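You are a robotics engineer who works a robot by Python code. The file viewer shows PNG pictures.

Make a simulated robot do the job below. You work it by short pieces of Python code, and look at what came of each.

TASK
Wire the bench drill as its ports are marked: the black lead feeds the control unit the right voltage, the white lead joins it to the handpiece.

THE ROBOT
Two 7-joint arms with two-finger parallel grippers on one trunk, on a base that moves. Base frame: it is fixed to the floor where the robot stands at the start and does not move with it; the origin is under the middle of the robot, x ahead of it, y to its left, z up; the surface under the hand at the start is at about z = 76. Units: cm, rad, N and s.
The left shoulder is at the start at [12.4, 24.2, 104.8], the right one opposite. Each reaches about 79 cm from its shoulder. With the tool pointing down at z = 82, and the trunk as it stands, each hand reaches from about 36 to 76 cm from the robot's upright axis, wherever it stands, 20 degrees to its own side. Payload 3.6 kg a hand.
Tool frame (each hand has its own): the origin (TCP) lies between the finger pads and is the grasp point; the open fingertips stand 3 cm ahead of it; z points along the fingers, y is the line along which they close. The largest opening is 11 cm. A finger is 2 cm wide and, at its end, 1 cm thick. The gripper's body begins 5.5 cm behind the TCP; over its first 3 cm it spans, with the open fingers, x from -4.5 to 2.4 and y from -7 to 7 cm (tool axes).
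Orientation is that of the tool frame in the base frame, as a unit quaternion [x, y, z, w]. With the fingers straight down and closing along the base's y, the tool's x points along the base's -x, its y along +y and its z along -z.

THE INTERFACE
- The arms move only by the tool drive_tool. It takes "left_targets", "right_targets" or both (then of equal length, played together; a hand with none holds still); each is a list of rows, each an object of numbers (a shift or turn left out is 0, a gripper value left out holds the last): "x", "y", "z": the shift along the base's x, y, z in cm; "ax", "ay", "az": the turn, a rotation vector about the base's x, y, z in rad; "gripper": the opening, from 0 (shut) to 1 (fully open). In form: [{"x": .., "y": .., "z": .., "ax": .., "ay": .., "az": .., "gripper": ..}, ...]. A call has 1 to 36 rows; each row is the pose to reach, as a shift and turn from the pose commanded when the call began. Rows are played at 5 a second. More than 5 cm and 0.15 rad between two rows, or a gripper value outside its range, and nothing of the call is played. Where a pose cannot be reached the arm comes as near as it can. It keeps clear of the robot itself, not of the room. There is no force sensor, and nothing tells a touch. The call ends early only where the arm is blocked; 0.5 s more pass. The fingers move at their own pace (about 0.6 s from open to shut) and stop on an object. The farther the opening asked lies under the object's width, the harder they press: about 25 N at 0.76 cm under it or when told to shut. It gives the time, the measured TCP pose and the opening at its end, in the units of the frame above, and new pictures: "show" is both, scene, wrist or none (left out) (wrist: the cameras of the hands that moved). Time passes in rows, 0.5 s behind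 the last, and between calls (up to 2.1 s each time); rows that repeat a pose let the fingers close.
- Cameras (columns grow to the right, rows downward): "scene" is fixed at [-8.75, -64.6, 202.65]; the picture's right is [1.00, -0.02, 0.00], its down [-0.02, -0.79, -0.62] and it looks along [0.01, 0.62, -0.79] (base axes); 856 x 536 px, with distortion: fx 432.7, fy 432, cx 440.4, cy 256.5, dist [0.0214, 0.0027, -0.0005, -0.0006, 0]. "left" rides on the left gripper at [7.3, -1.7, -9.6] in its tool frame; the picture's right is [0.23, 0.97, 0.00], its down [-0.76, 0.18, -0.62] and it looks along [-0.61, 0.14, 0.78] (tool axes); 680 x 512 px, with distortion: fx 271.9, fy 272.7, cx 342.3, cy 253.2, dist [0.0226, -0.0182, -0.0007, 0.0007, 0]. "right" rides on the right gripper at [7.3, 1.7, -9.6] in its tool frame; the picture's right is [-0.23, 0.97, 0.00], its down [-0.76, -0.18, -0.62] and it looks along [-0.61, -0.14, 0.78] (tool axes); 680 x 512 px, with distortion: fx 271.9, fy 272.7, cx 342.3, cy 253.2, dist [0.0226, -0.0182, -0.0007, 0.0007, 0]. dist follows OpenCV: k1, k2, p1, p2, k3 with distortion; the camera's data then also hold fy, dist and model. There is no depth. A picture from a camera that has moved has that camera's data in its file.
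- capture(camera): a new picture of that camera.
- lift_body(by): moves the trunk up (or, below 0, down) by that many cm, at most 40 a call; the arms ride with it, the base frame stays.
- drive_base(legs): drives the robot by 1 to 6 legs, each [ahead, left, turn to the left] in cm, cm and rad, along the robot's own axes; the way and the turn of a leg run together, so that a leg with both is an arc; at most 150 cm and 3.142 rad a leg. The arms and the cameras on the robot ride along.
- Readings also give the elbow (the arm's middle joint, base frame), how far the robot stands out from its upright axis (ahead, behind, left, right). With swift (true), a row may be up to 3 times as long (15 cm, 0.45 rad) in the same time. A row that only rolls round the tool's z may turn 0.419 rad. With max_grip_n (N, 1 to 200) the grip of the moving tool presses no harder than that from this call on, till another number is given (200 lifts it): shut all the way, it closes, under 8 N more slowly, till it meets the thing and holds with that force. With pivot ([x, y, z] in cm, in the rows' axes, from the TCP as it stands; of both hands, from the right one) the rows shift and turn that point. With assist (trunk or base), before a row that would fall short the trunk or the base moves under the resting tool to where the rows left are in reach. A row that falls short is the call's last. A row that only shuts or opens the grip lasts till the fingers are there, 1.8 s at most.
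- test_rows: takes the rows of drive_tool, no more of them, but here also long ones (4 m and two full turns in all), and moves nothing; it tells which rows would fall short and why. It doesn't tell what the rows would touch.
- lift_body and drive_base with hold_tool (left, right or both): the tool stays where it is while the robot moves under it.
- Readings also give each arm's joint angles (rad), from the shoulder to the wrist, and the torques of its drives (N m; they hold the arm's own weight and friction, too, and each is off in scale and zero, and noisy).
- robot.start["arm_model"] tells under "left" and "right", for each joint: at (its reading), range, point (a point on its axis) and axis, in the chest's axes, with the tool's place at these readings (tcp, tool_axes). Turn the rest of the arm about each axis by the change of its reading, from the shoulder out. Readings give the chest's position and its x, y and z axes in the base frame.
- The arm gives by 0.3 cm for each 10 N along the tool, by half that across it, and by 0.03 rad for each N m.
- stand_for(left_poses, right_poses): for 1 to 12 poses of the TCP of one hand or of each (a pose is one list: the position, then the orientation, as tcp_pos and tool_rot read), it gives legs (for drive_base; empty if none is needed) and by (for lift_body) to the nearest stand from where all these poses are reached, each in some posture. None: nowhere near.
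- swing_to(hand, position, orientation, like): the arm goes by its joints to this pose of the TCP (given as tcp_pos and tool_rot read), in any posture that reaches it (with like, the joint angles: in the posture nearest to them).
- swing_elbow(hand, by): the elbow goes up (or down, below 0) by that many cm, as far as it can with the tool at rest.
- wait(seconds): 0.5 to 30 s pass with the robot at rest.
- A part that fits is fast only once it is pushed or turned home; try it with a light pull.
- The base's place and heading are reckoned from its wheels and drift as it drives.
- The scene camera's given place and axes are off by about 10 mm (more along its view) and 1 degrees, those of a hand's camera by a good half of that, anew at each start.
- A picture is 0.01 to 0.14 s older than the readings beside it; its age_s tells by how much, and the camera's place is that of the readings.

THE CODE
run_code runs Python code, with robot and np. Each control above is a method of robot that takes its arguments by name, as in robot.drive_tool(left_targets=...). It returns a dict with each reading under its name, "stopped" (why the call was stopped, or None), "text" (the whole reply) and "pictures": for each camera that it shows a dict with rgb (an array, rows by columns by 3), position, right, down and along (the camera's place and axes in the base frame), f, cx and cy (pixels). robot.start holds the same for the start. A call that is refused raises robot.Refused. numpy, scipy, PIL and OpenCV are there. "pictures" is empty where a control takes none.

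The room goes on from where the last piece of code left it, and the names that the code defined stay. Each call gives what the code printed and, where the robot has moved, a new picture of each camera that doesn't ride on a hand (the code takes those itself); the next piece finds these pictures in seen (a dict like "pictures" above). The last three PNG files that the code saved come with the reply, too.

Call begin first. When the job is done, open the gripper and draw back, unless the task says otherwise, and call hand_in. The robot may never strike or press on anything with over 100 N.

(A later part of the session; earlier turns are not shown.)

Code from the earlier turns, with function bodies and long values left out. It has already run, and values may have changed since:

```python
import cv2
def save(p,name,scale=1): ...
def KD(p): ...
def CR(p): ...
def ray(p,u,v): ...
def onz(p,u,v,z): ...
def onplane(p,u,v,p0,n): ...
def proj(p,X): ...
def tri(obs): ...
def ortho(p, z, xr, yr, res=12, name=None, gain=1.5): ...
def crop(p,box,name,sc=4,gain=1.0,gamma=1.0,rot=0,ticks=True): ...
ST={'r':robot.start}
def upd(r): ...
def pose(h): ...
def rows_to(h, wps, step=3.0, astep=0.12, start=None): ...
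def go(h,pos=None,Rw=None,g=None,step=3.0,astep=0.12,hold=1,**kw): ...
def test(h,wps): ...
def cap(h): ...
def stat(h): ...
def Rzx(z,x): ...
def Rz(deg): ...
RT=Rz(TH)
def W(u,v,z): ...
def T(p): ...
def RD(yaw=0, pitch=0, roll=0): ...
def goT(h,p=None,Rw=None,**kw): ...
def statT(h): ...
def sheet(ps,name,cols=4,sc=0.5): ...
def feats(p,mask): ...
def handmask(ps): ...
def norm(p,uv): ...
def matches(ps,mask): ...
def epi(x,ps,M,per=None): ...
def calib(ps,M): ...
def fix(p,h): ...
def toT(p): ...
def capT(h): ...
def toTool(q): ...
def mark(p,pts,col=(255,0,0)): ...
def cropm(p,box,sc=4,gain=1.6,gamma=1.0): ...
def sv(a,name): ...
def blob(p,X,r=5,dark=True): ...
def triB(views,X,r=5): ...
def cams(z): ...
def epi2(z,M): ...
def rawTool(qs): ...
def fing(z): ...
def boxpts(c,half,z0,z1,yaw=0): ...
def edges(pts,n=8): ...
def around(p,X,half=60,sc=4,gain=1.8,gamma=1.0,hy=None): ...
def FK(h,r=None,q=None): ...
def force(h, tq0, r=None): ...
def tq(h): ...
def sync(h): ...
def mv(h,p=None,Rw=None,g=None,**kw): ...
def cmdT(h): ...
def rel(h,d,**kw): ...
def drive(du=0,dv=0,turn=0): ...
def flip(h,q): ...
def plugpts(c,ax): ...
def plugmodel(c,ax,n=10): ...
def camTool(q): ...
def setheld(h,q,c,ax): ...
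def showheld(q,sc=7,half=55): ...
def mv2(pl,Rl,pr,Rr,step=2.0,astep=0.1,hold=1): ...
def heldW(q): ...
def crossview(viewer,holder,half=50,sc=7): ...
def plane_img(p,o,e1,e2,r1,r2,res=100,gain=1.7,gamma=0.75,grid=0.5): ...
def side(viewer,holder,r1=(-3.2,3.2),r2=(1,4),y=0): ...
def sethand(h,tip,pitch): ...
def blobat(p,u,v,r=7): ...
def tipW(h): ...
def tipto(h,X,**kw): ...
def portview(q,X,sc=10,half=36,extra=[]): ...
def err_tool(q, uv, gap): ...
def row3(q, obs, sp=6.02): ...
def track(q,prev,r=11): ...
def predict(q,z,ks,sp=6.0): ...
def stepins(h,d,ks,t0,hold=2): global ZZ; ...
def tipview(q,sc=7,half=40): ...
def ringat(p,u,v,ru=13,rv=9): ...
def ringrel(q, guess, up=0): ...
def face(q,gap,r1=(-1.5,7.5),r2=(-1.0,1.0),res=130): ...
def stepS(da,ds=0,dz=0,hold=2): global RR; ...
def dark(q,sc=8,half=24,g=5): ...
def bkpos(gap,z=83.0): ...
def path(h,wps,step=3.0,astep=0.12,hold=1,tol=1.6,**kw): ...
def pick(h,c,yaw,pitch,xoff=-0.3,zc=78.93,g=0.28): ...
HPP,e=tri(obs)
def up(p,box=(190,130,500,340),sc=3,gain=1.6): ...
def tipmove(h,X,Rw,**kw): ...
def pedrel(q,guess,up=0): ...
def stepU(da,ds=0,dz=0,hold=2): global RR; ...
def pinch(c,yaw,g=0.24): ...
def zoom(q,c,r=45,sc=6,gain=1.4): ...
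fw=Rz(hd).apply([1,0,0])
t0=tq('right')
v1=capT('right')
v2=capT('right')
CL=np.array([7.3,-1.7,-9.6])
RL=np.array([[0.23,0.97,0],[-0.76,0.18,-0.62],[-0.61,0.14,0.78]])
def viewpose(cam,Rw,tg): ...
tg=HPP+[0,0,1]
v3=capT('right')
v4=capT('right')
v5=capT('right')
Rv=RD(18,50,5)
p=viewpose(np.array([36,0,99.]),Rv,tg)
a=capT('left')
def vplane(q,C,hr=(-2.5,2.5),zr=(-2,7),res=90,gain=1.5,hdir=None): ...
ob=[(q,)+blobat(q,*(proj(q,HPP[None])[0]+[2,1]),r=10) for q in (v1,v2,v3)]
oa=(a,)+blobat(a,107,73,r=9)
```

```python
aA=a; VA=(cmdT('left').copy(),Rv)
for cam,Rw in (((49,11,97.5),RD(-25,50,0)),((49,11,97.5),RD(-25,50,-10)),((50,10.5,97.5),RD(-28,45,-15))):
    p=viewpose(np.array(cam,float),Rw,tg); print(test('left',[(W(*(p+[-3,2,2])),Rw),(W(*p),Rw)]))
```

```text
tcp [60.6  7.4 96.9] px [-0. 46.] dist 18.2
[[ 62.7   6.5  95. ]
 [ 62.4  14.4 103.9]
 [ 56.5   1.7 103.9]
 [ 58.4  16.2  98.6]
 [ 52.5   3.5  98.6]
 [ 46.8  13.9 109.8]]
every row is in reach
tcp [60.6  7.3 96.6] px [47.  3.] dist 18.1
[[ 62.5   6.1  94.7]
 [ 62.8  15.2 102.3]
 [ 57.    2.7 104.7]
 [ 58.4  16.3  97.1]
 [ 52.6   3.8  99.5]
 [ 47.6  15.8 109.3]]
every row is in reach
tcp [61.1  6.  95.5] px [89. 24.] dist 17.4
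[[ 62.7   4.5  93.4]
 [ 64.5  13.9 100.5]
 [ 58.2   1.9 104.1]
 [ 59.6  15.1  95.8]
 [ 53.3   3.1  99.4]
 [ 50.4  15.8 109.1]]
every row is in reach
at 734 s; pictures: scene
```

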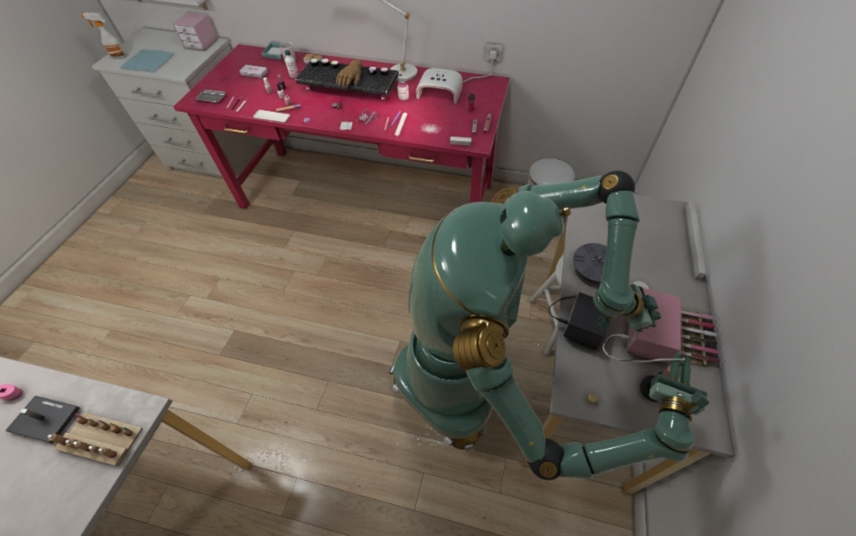

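```python
for cam,Rw in (((51,12,96.5),RD(-45,45,-10)),((51,12,96.5),RD(-40,35,-25)),((52,12,96.5),RD(-55,50,0))):
    p=viewpose(np.array(cam,float),Rw,tg); print(test('left',[(W(*(p+[-3,2,2])),Rw),(W(*p),Rw)]))
```

```text
tcp [60.4  4.5 94.6] px [150. 129.] dist 18.3
[[ 61.7   2.8  92.5]
 [ 65.7  10.8 100.4]
 [ 55.9   1.  102.8]
 [ 61.6  13.6  95.5]
 [ 51.9   3.9  98. ]
 [ 52.2  16.3 108.5]]
left hand would fall short: row 4 (row 4: joint 7 at its end (1 is at the shoulder); short by 1.4 cm and 0.0 rad; another posture of the arm reaches the last pose; with assist the robot looks for a place from which the rows are in reach)
tcp [59.8  4.6 92.4] px [171. 136.] dist 18.3
[[ 60.4   2.7  90.2]
 [ 66.2  11.4  95.9]
 [ 58.    1.7 101.8]
 [ 60.8  13.8  92.3]
 [ 52.6   4.1  98.2]
 [ 55.5  17.3 107.3]]
left hand would fall short: row 3, 4 (row 3: joint 7 at its end (1 is at the shoulder); short by 0.4 cm and 0.035 rad; another posture of the arm reaches the last pose; with assist the robot looks for a place from which the rows are in reach)
tcp [60.3  3.1 95.9] px [171. 142.] dist 18.1
[[ 61.6   1.2  94. ]
 [ 65.3   8.2 102.9]
 [ 53.8   0.2 102.9]
 [ 62.7  11.8  97.6]
 [ 51.3   3.8  97.6]
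 [ 51.5  15.7 108.8]]
left hand would fall short: row 5 (row 5: joint 7 at its end (1 is at the shoulder); short by 4.0 cm and 0.035 rad; another posture of the arm reaches the last pose; with assist the robot looks for a place from which the rows are in reach)
at 734 s; pictures: scene
```

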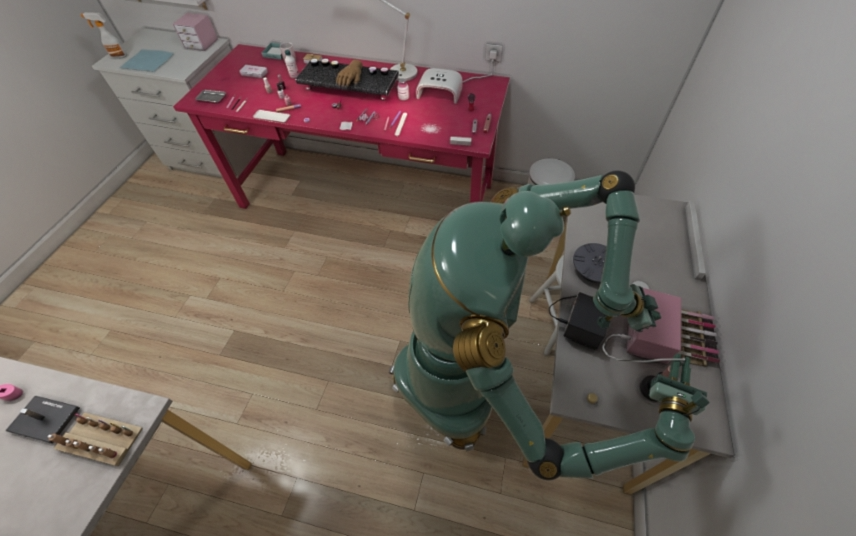

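```python
RvB=RD(-32,42,-15); pB=viewpose(np.array([49.,11,96.5]),RvB,tg); tx=test('left',[(W(51,10,100),RD(0,48,0)),(W(*pB),RvB)]); print(tx)
rel('right',(0.05,0.18,-1.4),step=0.4,hold=3); statT('right')
aA=capT('left'); iA=vplane(aA,HPP,zr=(-1.5,5.5),res=100)
if 'every' in tx:
    path('left',[((51,10,100),RD(0,48,0),None),(pB,RvB,None)],step=2,hold=3); statT('left')
    aB=capT('left'); iB=vplane(aB,HPP,zr=(-1.5,5.5),res=100); sv(np.hstack([iA,iB]),'a.png'); sv(aB['rgb'],'b.png')
```

```text
tcp [59.6  5.6 93.9] px [128. 108.] dist 17.9
[[ 61.    4.1  91.7]
 [ 63.9  13.1  98.9]
 [ 56.7   1.6 102.6]
 [ 58.9  14.8  94.5]
 [ 51.7   3.3  98.1]
 [ 50.3  16.  108.2]]
every row is in reach
right pT [54.222 -6.849 94.4  ] x [ 0.004 -0.002  1.   ] y [ 0.984 -0.176 -0.004] z [0.176 0.984 0.001] open 1.11 
  q [1.07, 0.583, -0.555, 1.47, -1.274, 1.199, -1.51] tq [15.78, 3.47, 5.06, 3.91, 0.77, -0.06, 0.03] elbT [ 24.373 -34.636  87.06 ]
e [-0.286 -0.958  0.   ] elev 23.8
left pT [59.64   5.685 94.04 ] x [-0.719  0.244 -0.651] y [ 0.508  0.823 -0.253] z [ 0.474 -0.512 -0.716] open 0.0 
  q [2.028, 0.401, -1.716, 1.468, -1.883, 0.887, -2.662] tq [18.38, 0.44, 7.44, -0.79, -0.17, -0.68, 0.05] elbT [ 33.722  39.083 109.01 ]
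e [-0.955 -0.296  0.   ] elev 18.5
at 738 s; pictures: scene, a.png, b.png
```

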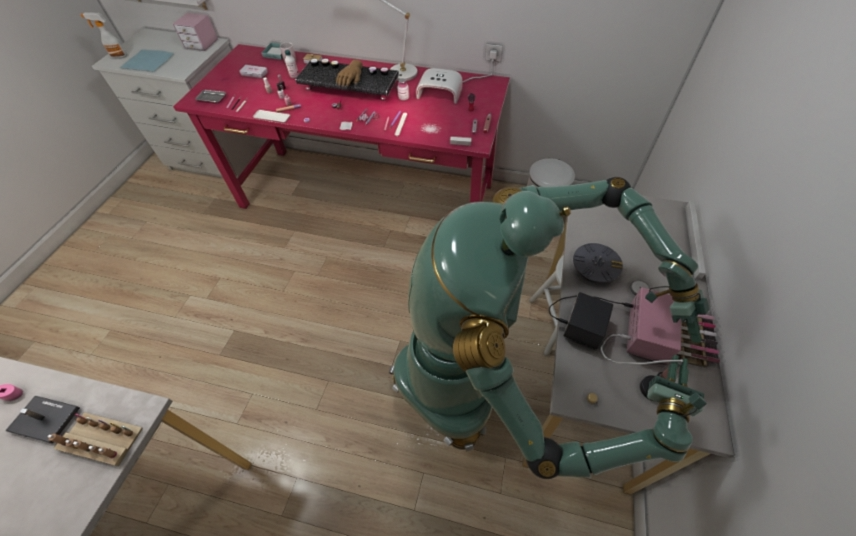

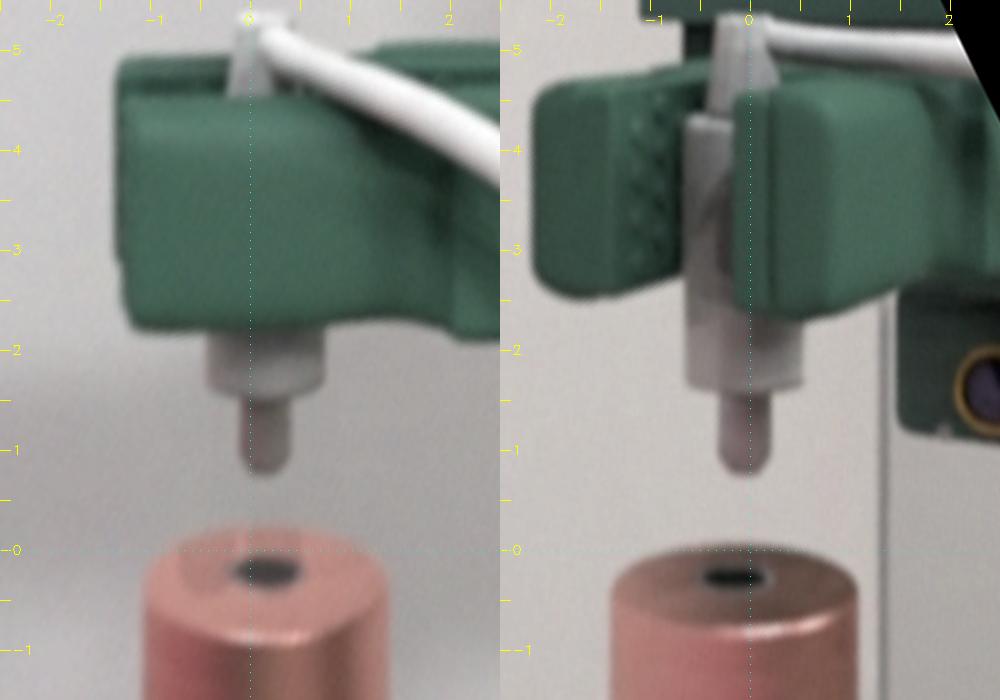

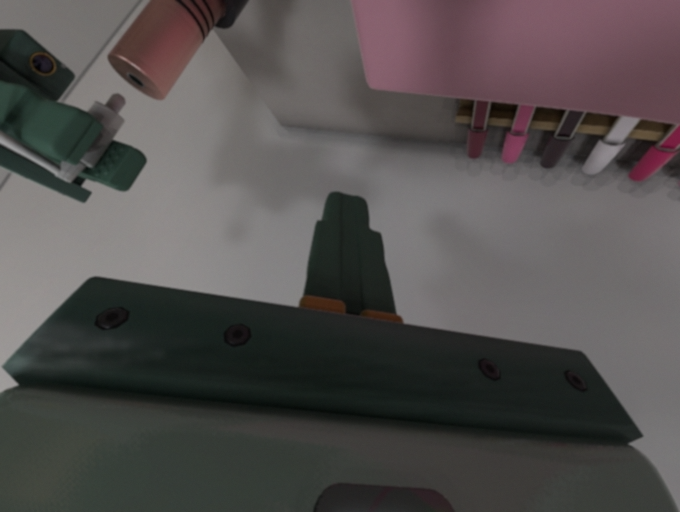

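```python
VB=(pB,RvB)
rel('right',(0.13,-0.065,-0.7),step=0.2,hold=3); statT('right'); t0=tq('right')
aB=capT('left'); iB=vplane(aB,HPP,hr=(-2,2),zr=(-1.5,3),res=140)
path('left',[((51,9,99),RD(0,48,0),None),(VA[0],VA[1],None)],step=2,hold=3)
aA=capT('left'); iA=vplane(aA,HPP,hr=(-2,2),zr=(-1.5,3),res=140); sv(np.hstack([iA,iB]),'a.png')
```

```text
right pT [54.462 -7.    93.84 ] x [ 0.003 -0.001  1.   ] y [ 0.985 -0.175 -0.003] z [0.175 0.985 0.   ] open 1.11 
  q [1.063, 0.578, -0.557, 1.452, -1.271, 1.206, -1.534] tq [16.15, 3.48, 5.03, 4.1, 0.78, -0.03, 0.03] elbT [ 24.266 -34.251  86.96 ]
e [-0.955 -0.297  0.   ] elev 18.6
e [-0.292 -0.957  0.   ] elev 23.5
at 742 s; pictures: scene, a.png
```

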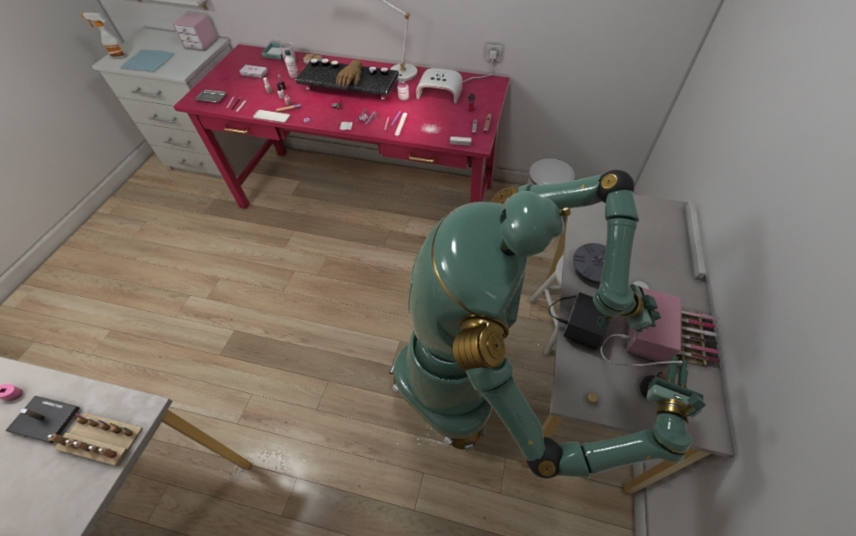

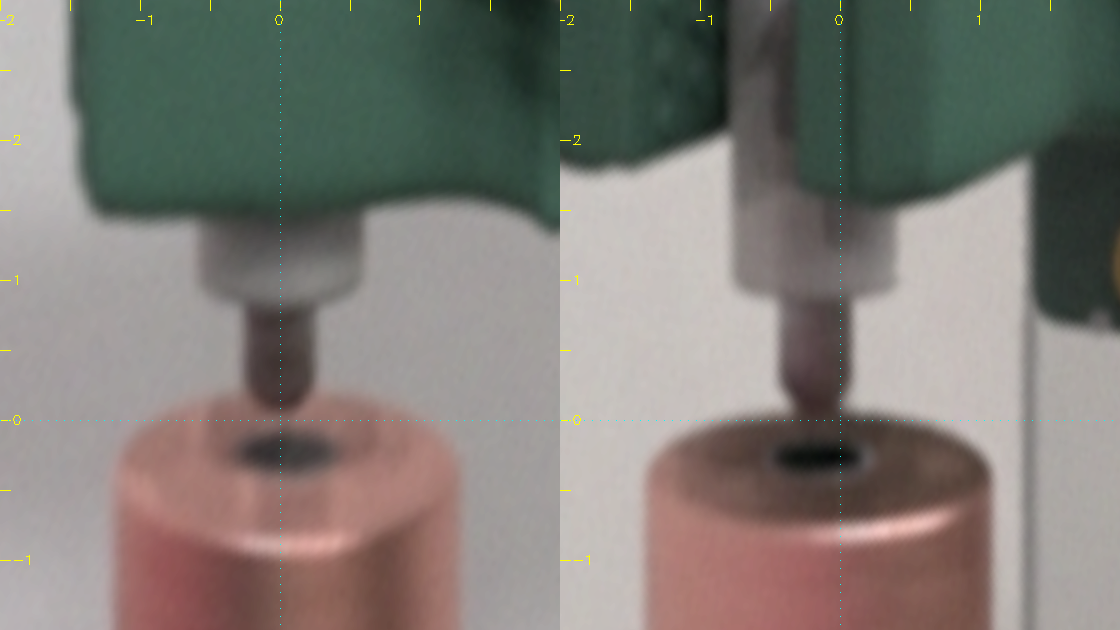

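```python
rel('right',(0,-0.05,-0.15),step=0.15,hold=2); t0=tq('right'); z0=cmdT('right')[2]; ims=[]
for i in range(4):
    rel('right',(0,0,-0.17),step=0.15,hold=2); F_=force('right',t0); q=capT('left'); ims.append(vplane(q,HPP,hr=(-1.6,1.6),zr=(-1.5,2.5),res=100))
    print(round(z0-cmdT('right')[2],2),T(pose('right')[0]),F_,ST['r']['right_opening'])
    if F_[2]<-7 or np.hypot(*F_[:2])>4: break
sv(np.hstack(ims),'a.png')
```

```text
e [-0.294 -0.956  0.   ] elev 23.5
0.17 [54.412 -6.973 93.59 ] [0.53 0.86 0.01] 1.11
e [-0.294 -0.956  0.   ] elev 23.5
0.34 [54.457 -6.908 93.4  ] [ 0.944  1.508 -1.484] 1.11
e [-0.294 -0.956  0.   ] elev 23.5
0.51 [54.43  -6.999 93.08 ] [ 0.461  0.572 -2.949] 1.11
e [-0.293 -0.956  0.   ] elev 23.5
0.68 [54.24  -6.989 93.1  ] [ 0.755  0.835 -3.64 ] 1.11
at 747 s; pictures: scene, a.png
```

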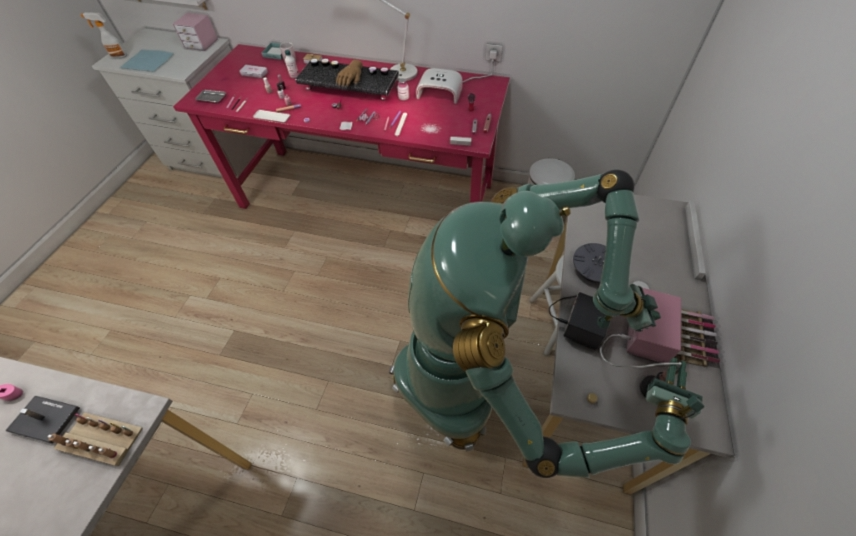

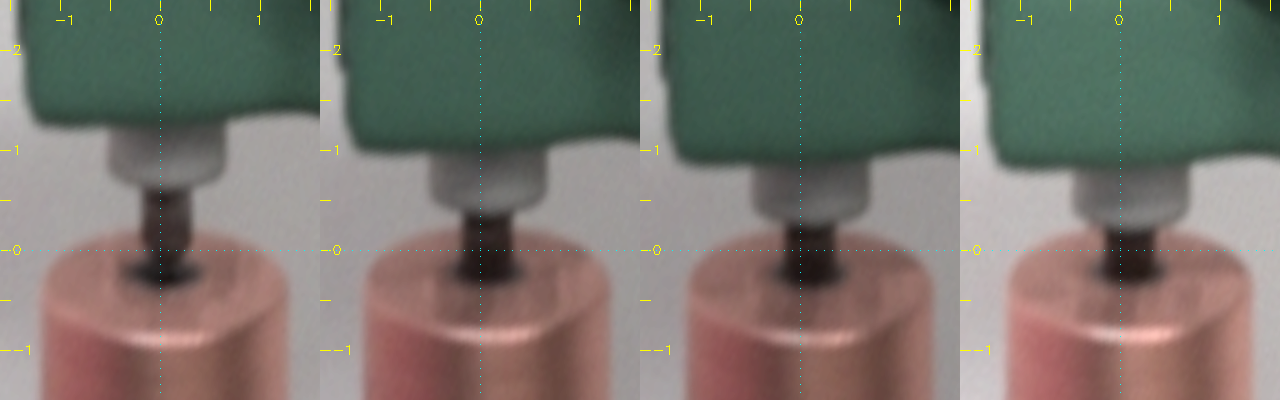

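```python
ims=[]
for i in range(7):
    rel('right',(0,0,-0.16),step=0.15,hold=2); F_=force('right',t0); q=capT('left'); ims.append(vplane(q,HPP,hr=(-1.6,1.6),zr=(-1.5,2.5),res=100))
    print(round(z0-cmdT('right')[2],2),T(pose('right')[0]),F_,ST['r']['right_opening'])
    if F_[2]<-14.5 or np.hypot(*F_[:2])>4.5: break
while len(ims)%4: ims.append(ims[0]*0)
sv(np.vstack([np.hstack(ims[i:i+4]) for i in range(0,len(ims),4)]),'a.png')
```

```text
e [-0.289 -0.957  0.   ] elev 23.5
0.84 [54.453 -7.044 92.91 ] [ 0.339  0.2   -5.494] 1.11
e [-0.289 -0.957  0.   ] elev 23.5
1.0 [54.381 -6.971 92.94 ] [ 0.809  1.04  -7.549] 1.11
e [-0.289 -0.957  0.   ] elev 23.5
1.16 [54.205 -6.937 92.92 ] [ 0.474  0.894 -9.54 ] 1.11
e [-0.289 -0.957  0.   ] elev 23.5
1.32 [54.3   -7.055 92.66 ] [ 0.07  -0.34  -7.854] 1.11
e [-0.289 -0.957  0.   ] elev 23.5
1.48 [54.407 -7.067 92.49 ] [ 0.502  0.839 -7.716] 1.11
e [-0.289 -0.957  0.   ] elev 23.5
1.64 [54.41  -7.077 92.49 ] [ 0.465  0.496 -9.634] 1.11
e [-0.291 -0.957  0.   ] elev 23.5
1.8 [54.393 -7.092 92.48 ] [  0.184   0.762 -13.898] 1.11
at 754 s; pictures: scene, a.png
```

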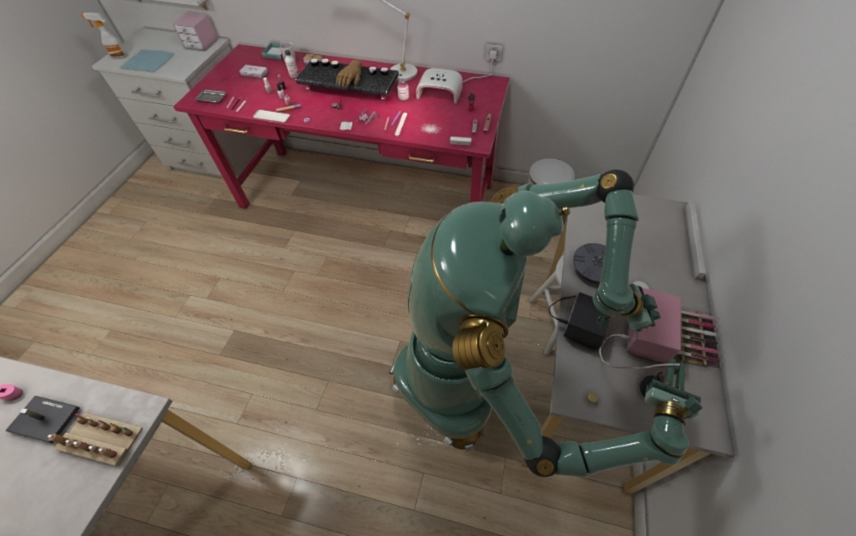

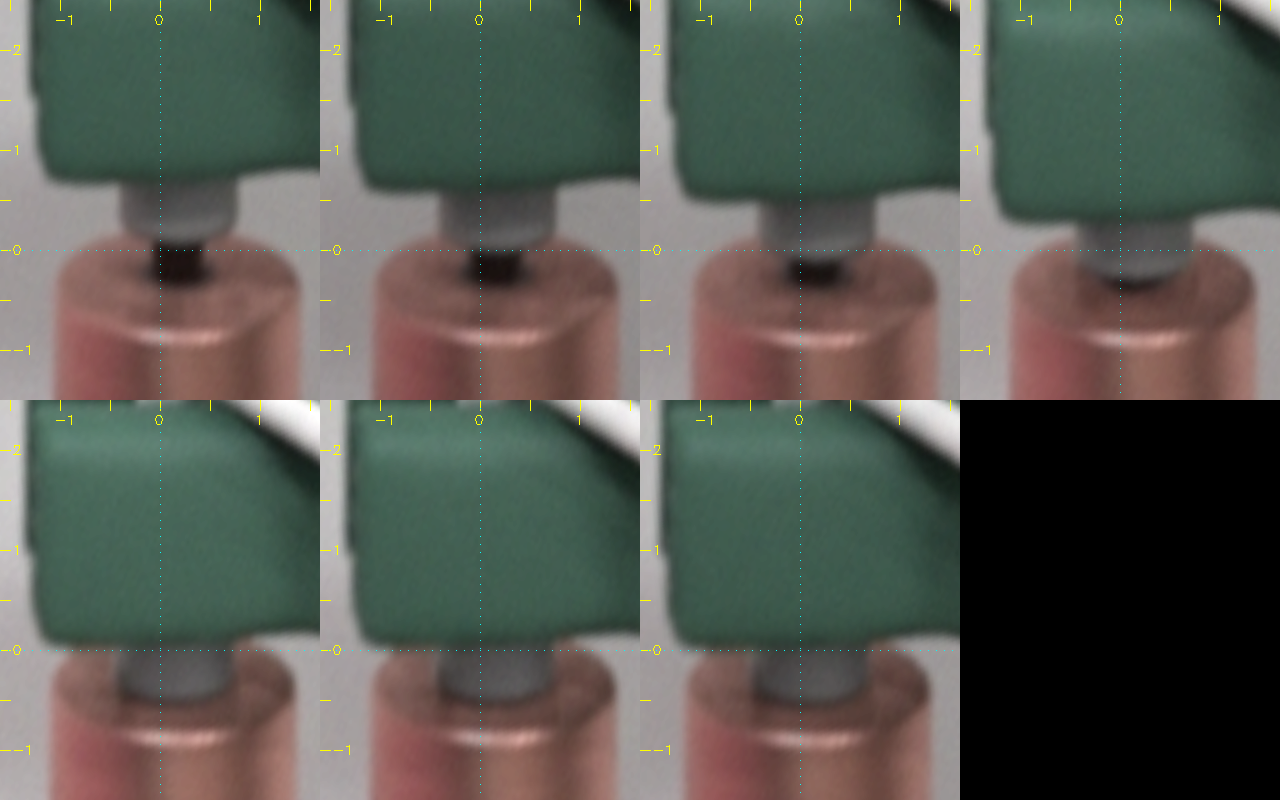

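```python
ims=[]
def stp(dz):
    rel('right',(0,0,dz),step=0.15,hold=2); F_=force('right',t0); q=capT('left'); ims.append(vplane(q,HPP,hr=(-1.6,1.6),zr=(-6,2),res=60))
    print(round(z0-cmdT('right')[2],2),T(pose('right')[0]),F_,ST['r']['right_opening']); return F_
stp(-0.13); stp(0.45)
for i in range(4):
    F_=stp(0.17)
    if F_[2]>3.5: break
sv(np.hstack(ims),'a.png')
```

```text
e [-0.291 -0.957  0.   ] elev 23.5
1.93 [54.377 -7.107 92.48 ] [  0.038   0.509 -15.86 ] 1.11
e [-0.291 -0.957  0.   ] elev 23.6
1.48 [54.45  -7.035 92.49 ] [ 0.648  0.479 -5.3  ] 1.11
e [-0.293 -0.956  0.   ] elev 23.7
1.31 [54.539 -6.979 92.38 ] [ 0.749  0.597 -3.296] 1.11
e [-0.293 -0.956  0.   ] elev 23.7
1.14 [54.545 -6.925 92.38 ] [0.793 1.196 1.023] 1.11
e [-0.293 -0.956  0.   ] elev 23.7
0.97 [54.26  -6.984 92.68 ] [0.457 0.599 1.635] 1.11
e [-0.293 -0.956  0.   ] elev 23.7
0.8 [54.418 -6.992 92.76 ] [0.779 1.756 1.53 ] 1.11
at 759 s; pictures: scene, a.png
```

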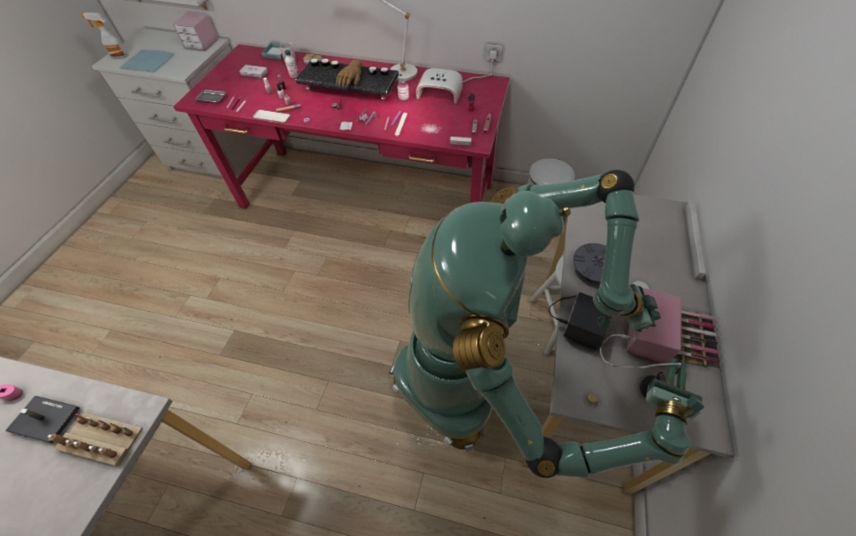

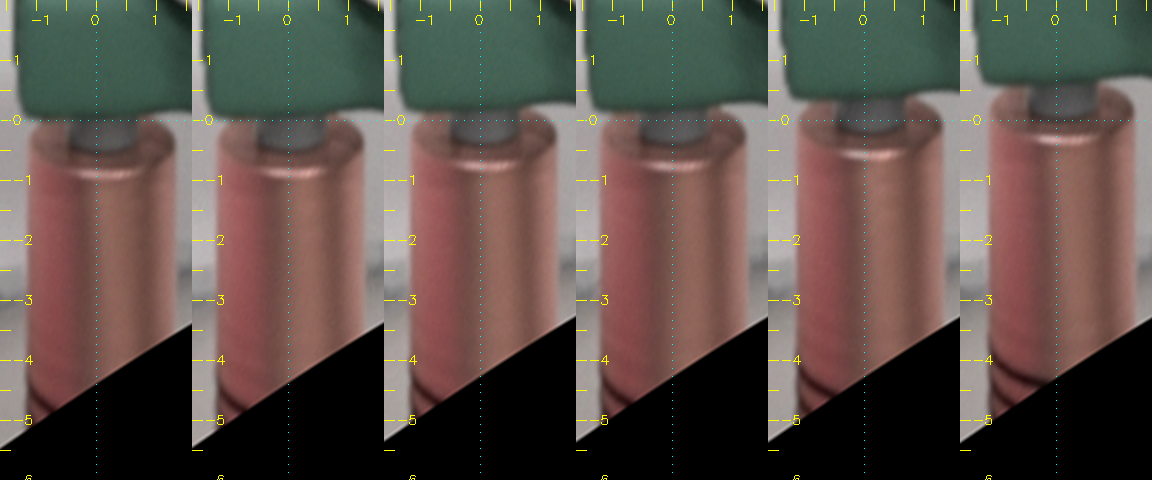

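```python
ims=[]
rel('right',(0,0,-0.5),step=0.12,hold=1); stp(-0.2); stp(-0.25); stp(0.42)
mv('right',g=0.12,hold=3); mv('right',g=0.2,hold=3); mv('right',g=0.36,hold=4)
q=capT('left'); ims.append(vplane(q,HPP,hr=(-1.6,1.6),zr=(-6,2),res=60)); sv(np.hstack(ims),'a.png'); sv(q['rgb'][::-1,::-1].copy(),'b.png')
b=capT('right'); sv(b['rgb'],'c.png'); statT('right')
```

```text
e [-0.293 -0.956  0.   ] elev 23.6
1.5 [54.312 -7.021 92.29 ] [ 0.113  1.106 -8.337] 1.11
e [-0.288 -0.958  0.   ] elev 23.7
1.75 [54.31  -7.053 92.28 ] [  0.138   1.129 -12.313] 1.11
e [-0.288 -0.958  0.   ] elev 23.7
1.33 [54.358 -7.039 92.29 ] [ 0.471  0.287 -3.692] 1.11
e [-0.287 -0.958  0.   ] elev 23.4
right pT [54.352 -6.979 92.35 ] x [0.004 0.    1.   ] y [ 0.984 -0.178 -0.004] z [ 0.178  0.984 -0.001] open 3.93 
  q [1.044, 0.572, -0.562, 1.433, -1.264, 1.213, -1.576] tq [15.55, 2.98, 4.83, 4.02, 0.8, 0.05, 0.0] elbT [ 23.998 -34.294  86.43 ]
at 767 s; pictures: scene, a.png, b.png, c.png
```

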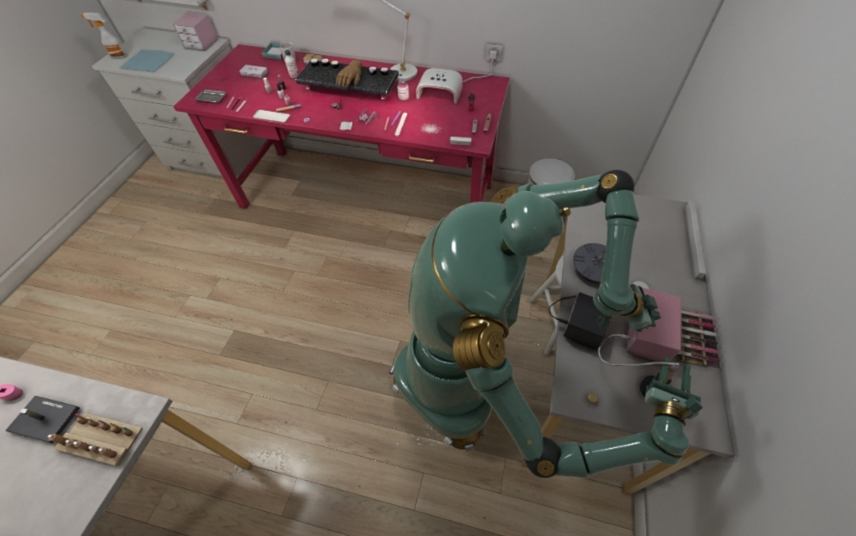

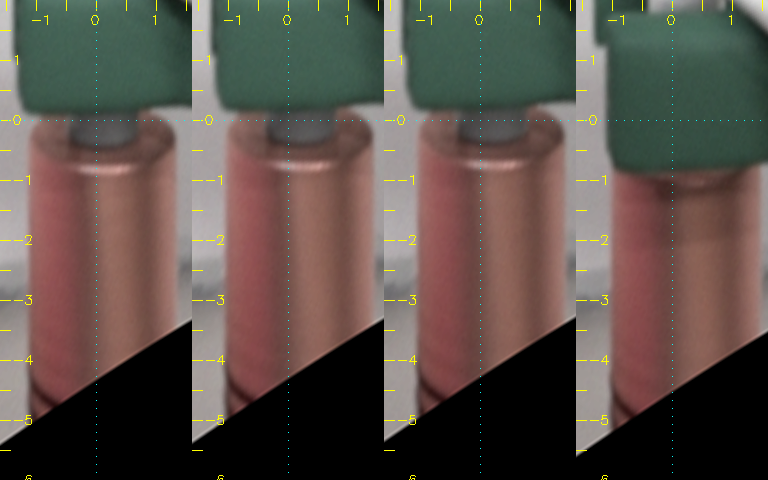

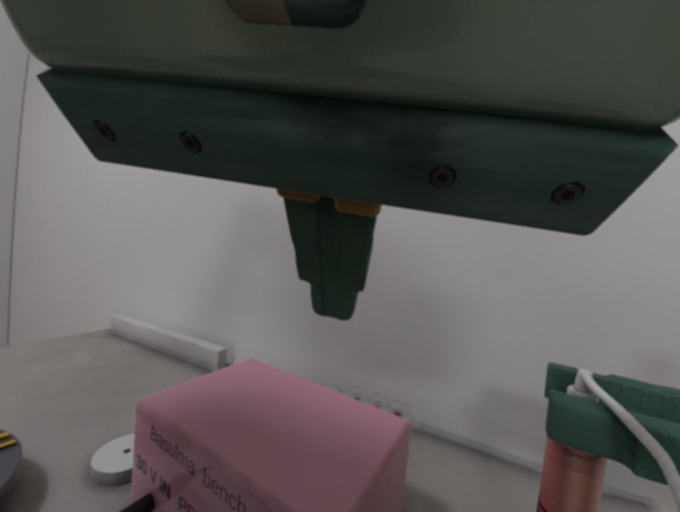

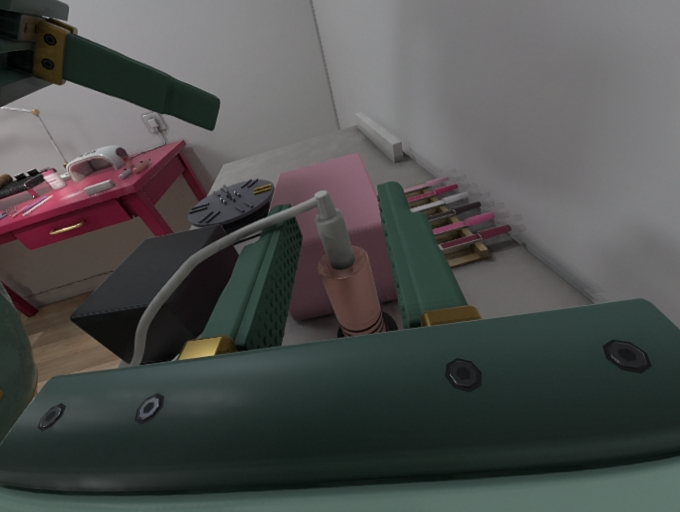

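```python
rel('right',-2*fw+[0,0,-0.3],step=0.5,hold=0); rel('right',-6*fw,step=1.0,hold=3)
b=capT('right'); q=capT('left'); sv(b['rgb'],'c.png')
sv(np.hstack([vplane(q,HPP,hr=(-2,2),zr=(-3,4.5),res=90),vplane(b,HPP,hr=(-2,2),zr=(-3,4.5),res=90)]),'a.png')
```

```text
e [-0.286 -0.958  0.   ] elev 23.4
e [ 0.997 -0.073  0.   ] elev 22.7
at 771 s; pictures: scene, c.png, a.png
```

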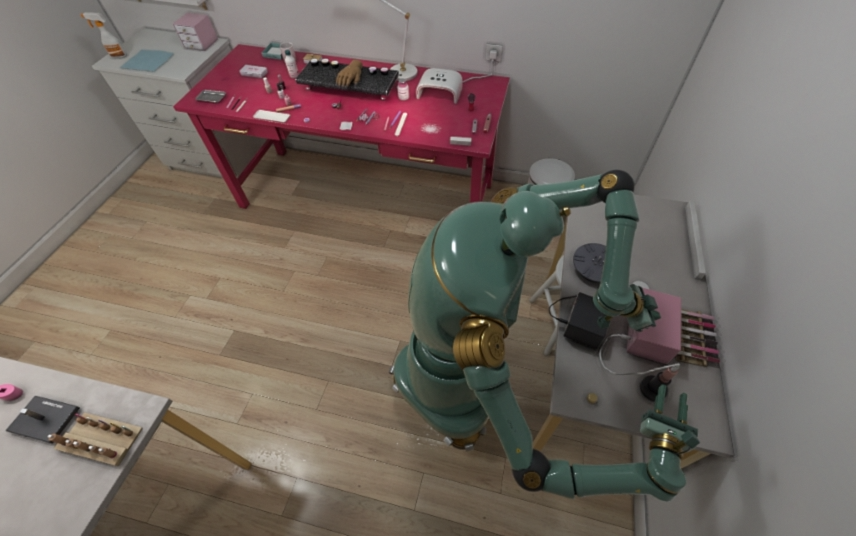

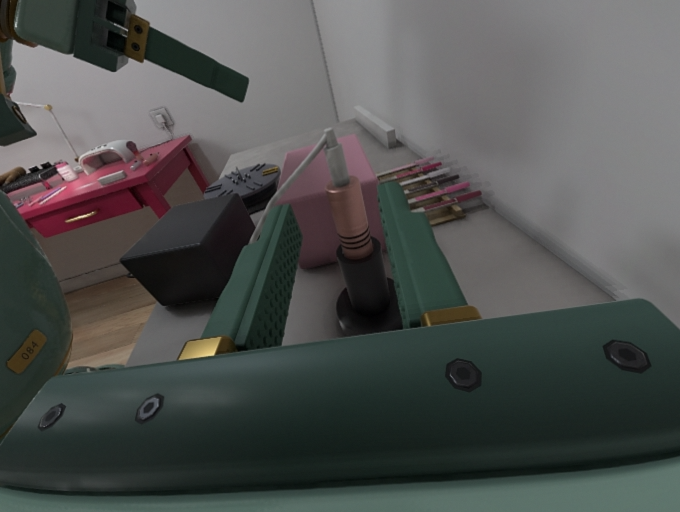

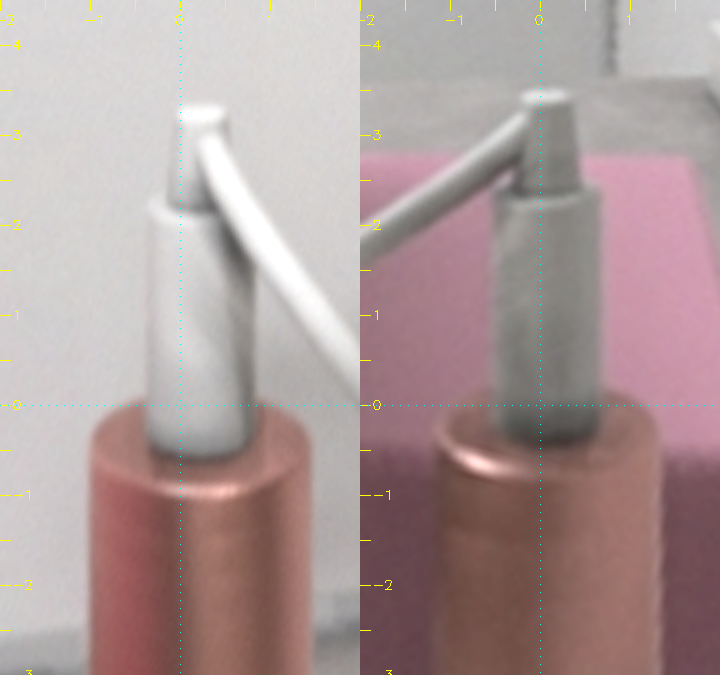

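```python
mv('right',(47,-24,98),RD(-105,-70,0),g=0.5,step=2,hold=1)
path('left',[((46,11,101),RD(8,25,0),0.6),((46,13,96),RD(0,5,0),0.9)],step=2,hold=3); statT('left')
c1=capT('left'); sv(np.clip(cv2.resize(c1['rgb'][::-1,::-1],None,fx=1.8,fy=1.8,interpolation=cv2.INTER_CUBIC)*1.4,0,255).astype(np.uint8),'a.png')
b=capT('right'); sv(b['rgb'],'b.png')
```

```text
left pT [46.032 12.994 96.   ] x [-0.996 -0.001 -0.088] y [-0.002  1.     0.002] z [ 0.088  0.002 -0.996] open 9.95 
  q [2.288, 0.405, -1.791, 1.679, -1.822, 1.759, -2.447] tq [16.42, -0.22, 6.6, -2.17, -0.07, -0.15, 0.05] elbT [ 31.936  39.273 116.38 ]
at 775 s; pictures: scene, a.png, b.png
```

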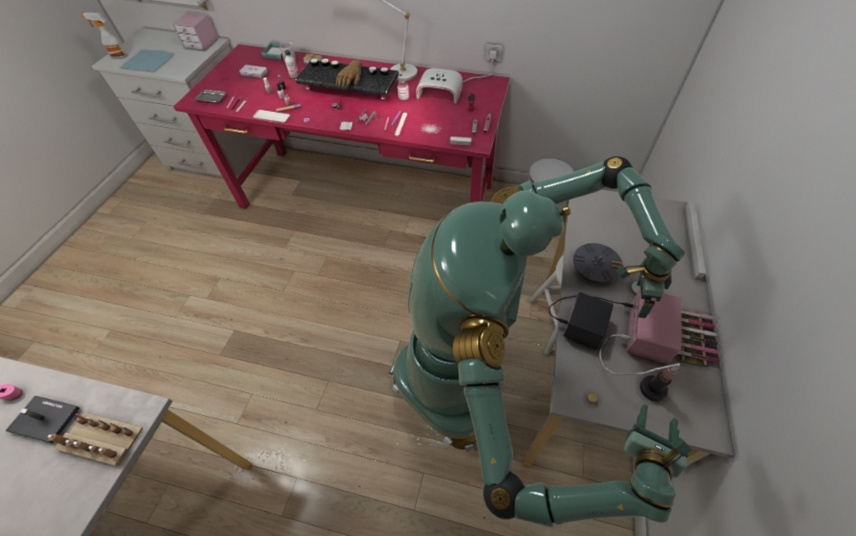

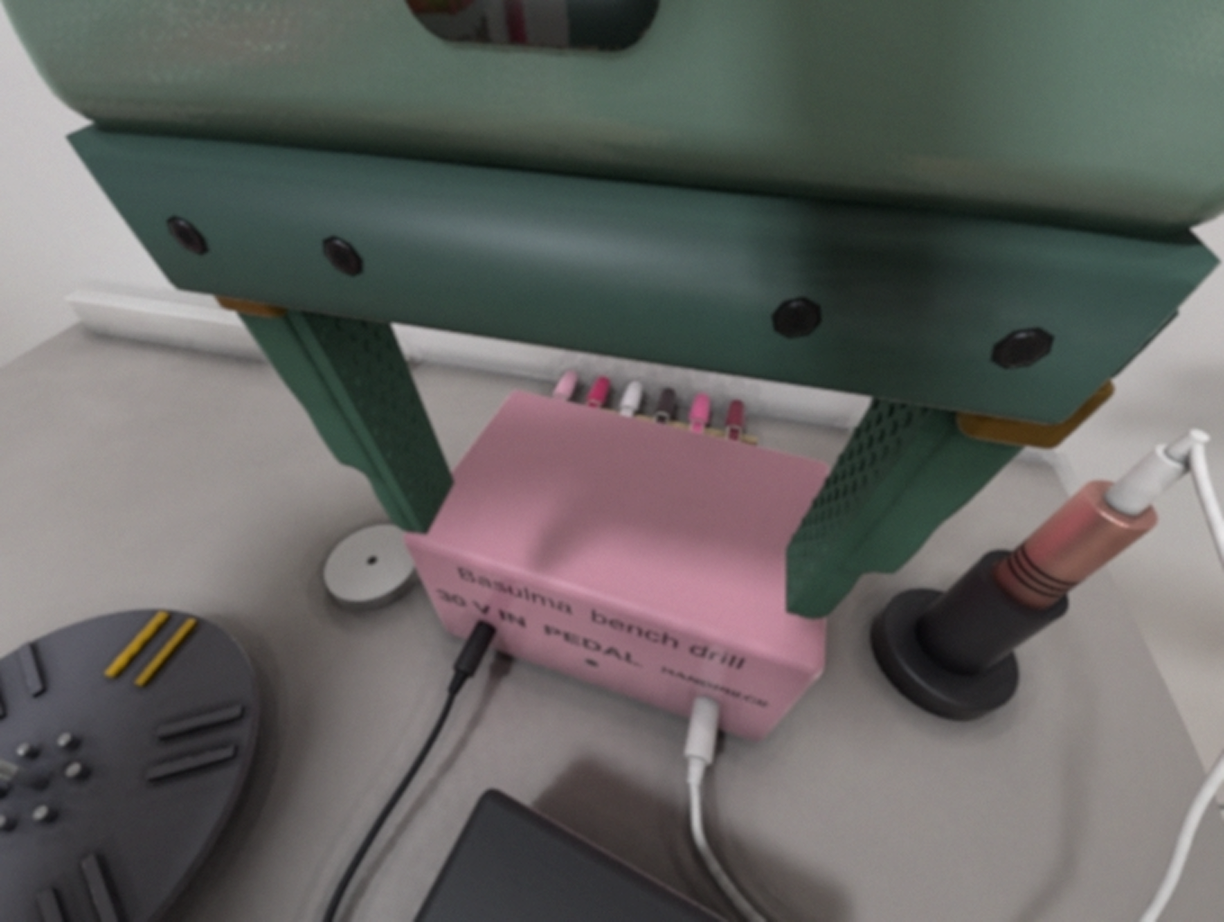

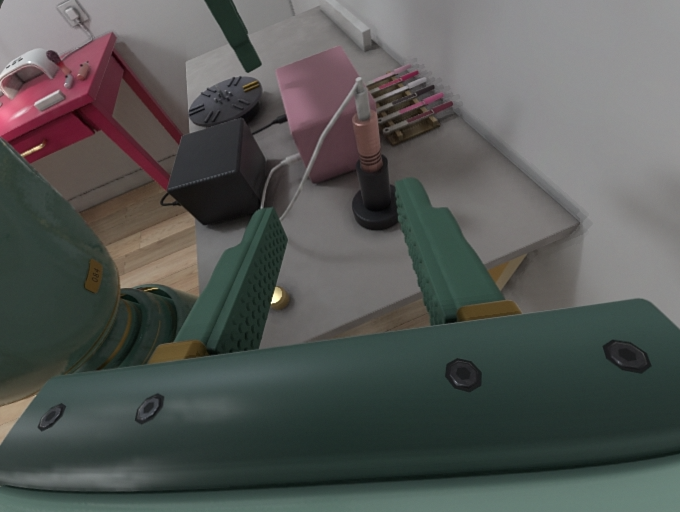

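```python
print(test('left',[(W(36,12,97),RD(0,5,0)),(W(28,11,94),RD(0,8,0))]))
path('left',[((36,12,97),RD(0,5,0),None),((28,11,94),RD(0,8,0),None)],step=2,hold=3); statT('left')
c2=capT('left'); sv(np.clip(cv2.resize(c2['rgb'][::-1,::-1],None,fx=1.8,fy=1.8,interpolation=cv2.INTER_CUBIC)*1.6,0,255).astype(np.uint8),'a.png')
sv(np.hstack([zoom(c1,(680-270,512-355),30,8,1.6)[::-1,::-1],zoom(c1,(680-390,512-400),30,8,1.4)[::-1,::-1]]).copy(),'b.png')
```

```text
every row is in reach
left pT [27.859 10.756 93.91 ] x [-0.99  -0.005 -0.142] y [-0.006  1.     0.007] z [ 0.142  0.008 -0.99 ] open 9.95 
  q [2.295, 0.389, -1.625, 2.325, -1.868, 1.73, -1.749] tq [11.48, 0.98, 5.45, -2.73, 0.0, -0.1, -0.04] elbT [ 31.595  38.67  117.05 ]
at 778 s; pictures: scene, a.png, b.png
```

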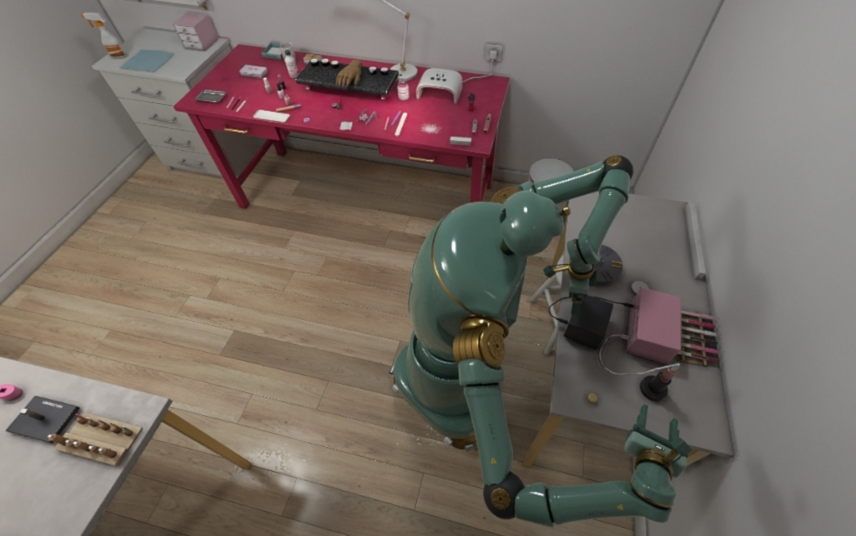

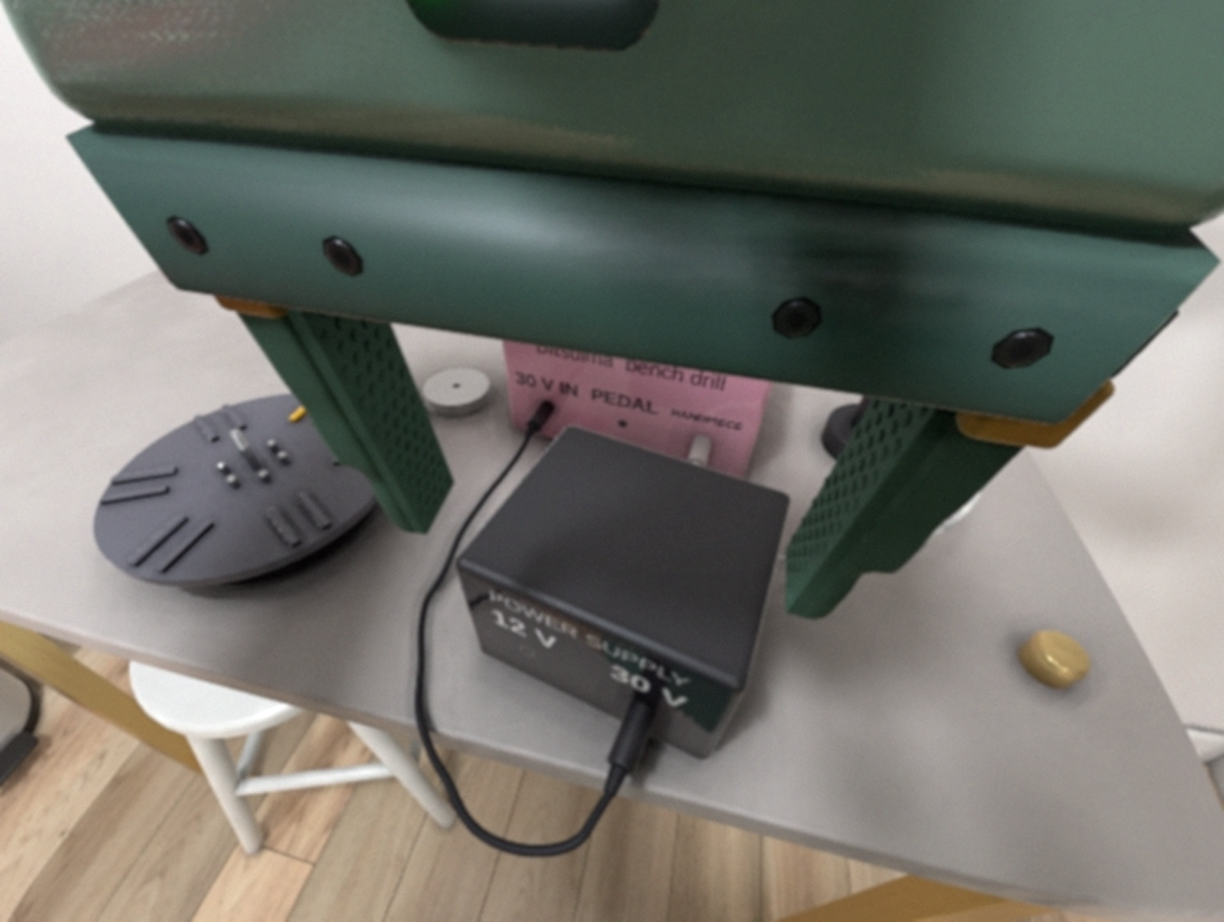

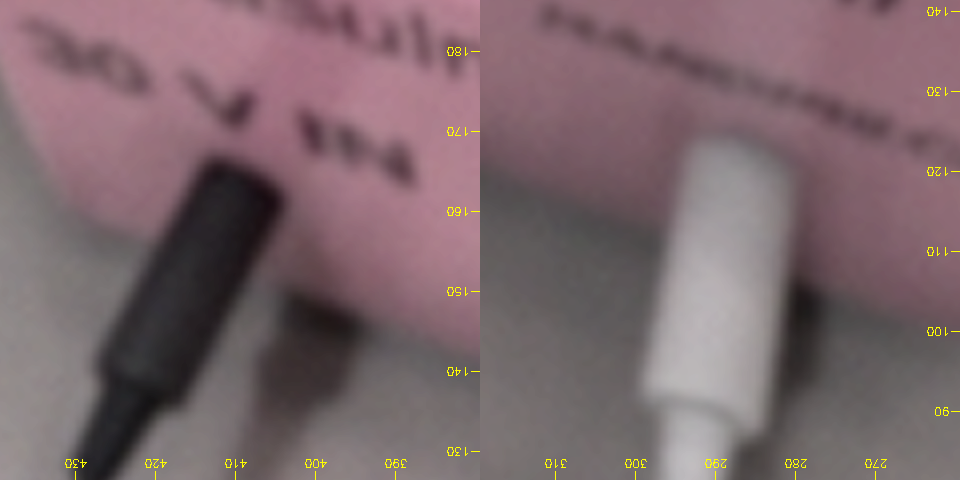

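```python
mv('left',(33,10,96),RD(0,3,0),step=2,hold=3); c3=capT('left')
sv(np.hstack([zoom(c2,(680-353,512-400),32,8,2.4)[::-1,::-1],zoom(c3,proj(c3,np.array([[28.5,6,79]]))[0],32,8,2.4)[::-1,::-1]]).copy(),'b.png')
mv('left',(36,20,106),RD(0,0,0),g=1.0,step=2.5,hold=2)
mv('right',(43,-28,102),RD(-105,-62,0),g=1.0,step=2,hold=2)
upd(robot.wait(seconds=5))
c4=capT('left'); b=capT('right'); sv(np.hstack([c4['rgb'][::-1,::-1],b['rgb']]).copy(),'a.png'); statT('left'); statT('right')
```

```text
left pT [ 36.043  19.937 105.85 ] x [-1.     0.    -0.002] y [0.    1.    0.002] z [ 0.002  0.002 -1.   ] open 11.01 
  q [2.538, 0.665, -1.695, 1.941, -1.663, 2.042, -2.546] tq [12.39, -1.52, 5.63, -3.56, 0.08, -0.09, 0.0] elbT [ 25.368  46.905 120.88 ]
right pT [ 43.072 -28.122 102.11 ] x [0.119 0.451 0.885] y [ 0.966 -0.26   0.003] z [ 0.231  0.854 -0.466] open 11.04 
  q [1.08, 1.297, -0.408, 1.716, -1.297, 1.611, -1.433] tq [10.0, 8.41, 6.27, 0.8, 0.68, -0.11, 0.01] elbT [ 12.177 -48.137  99.89 ]
at 787 s; pictures: scene, b.png, a.png
```

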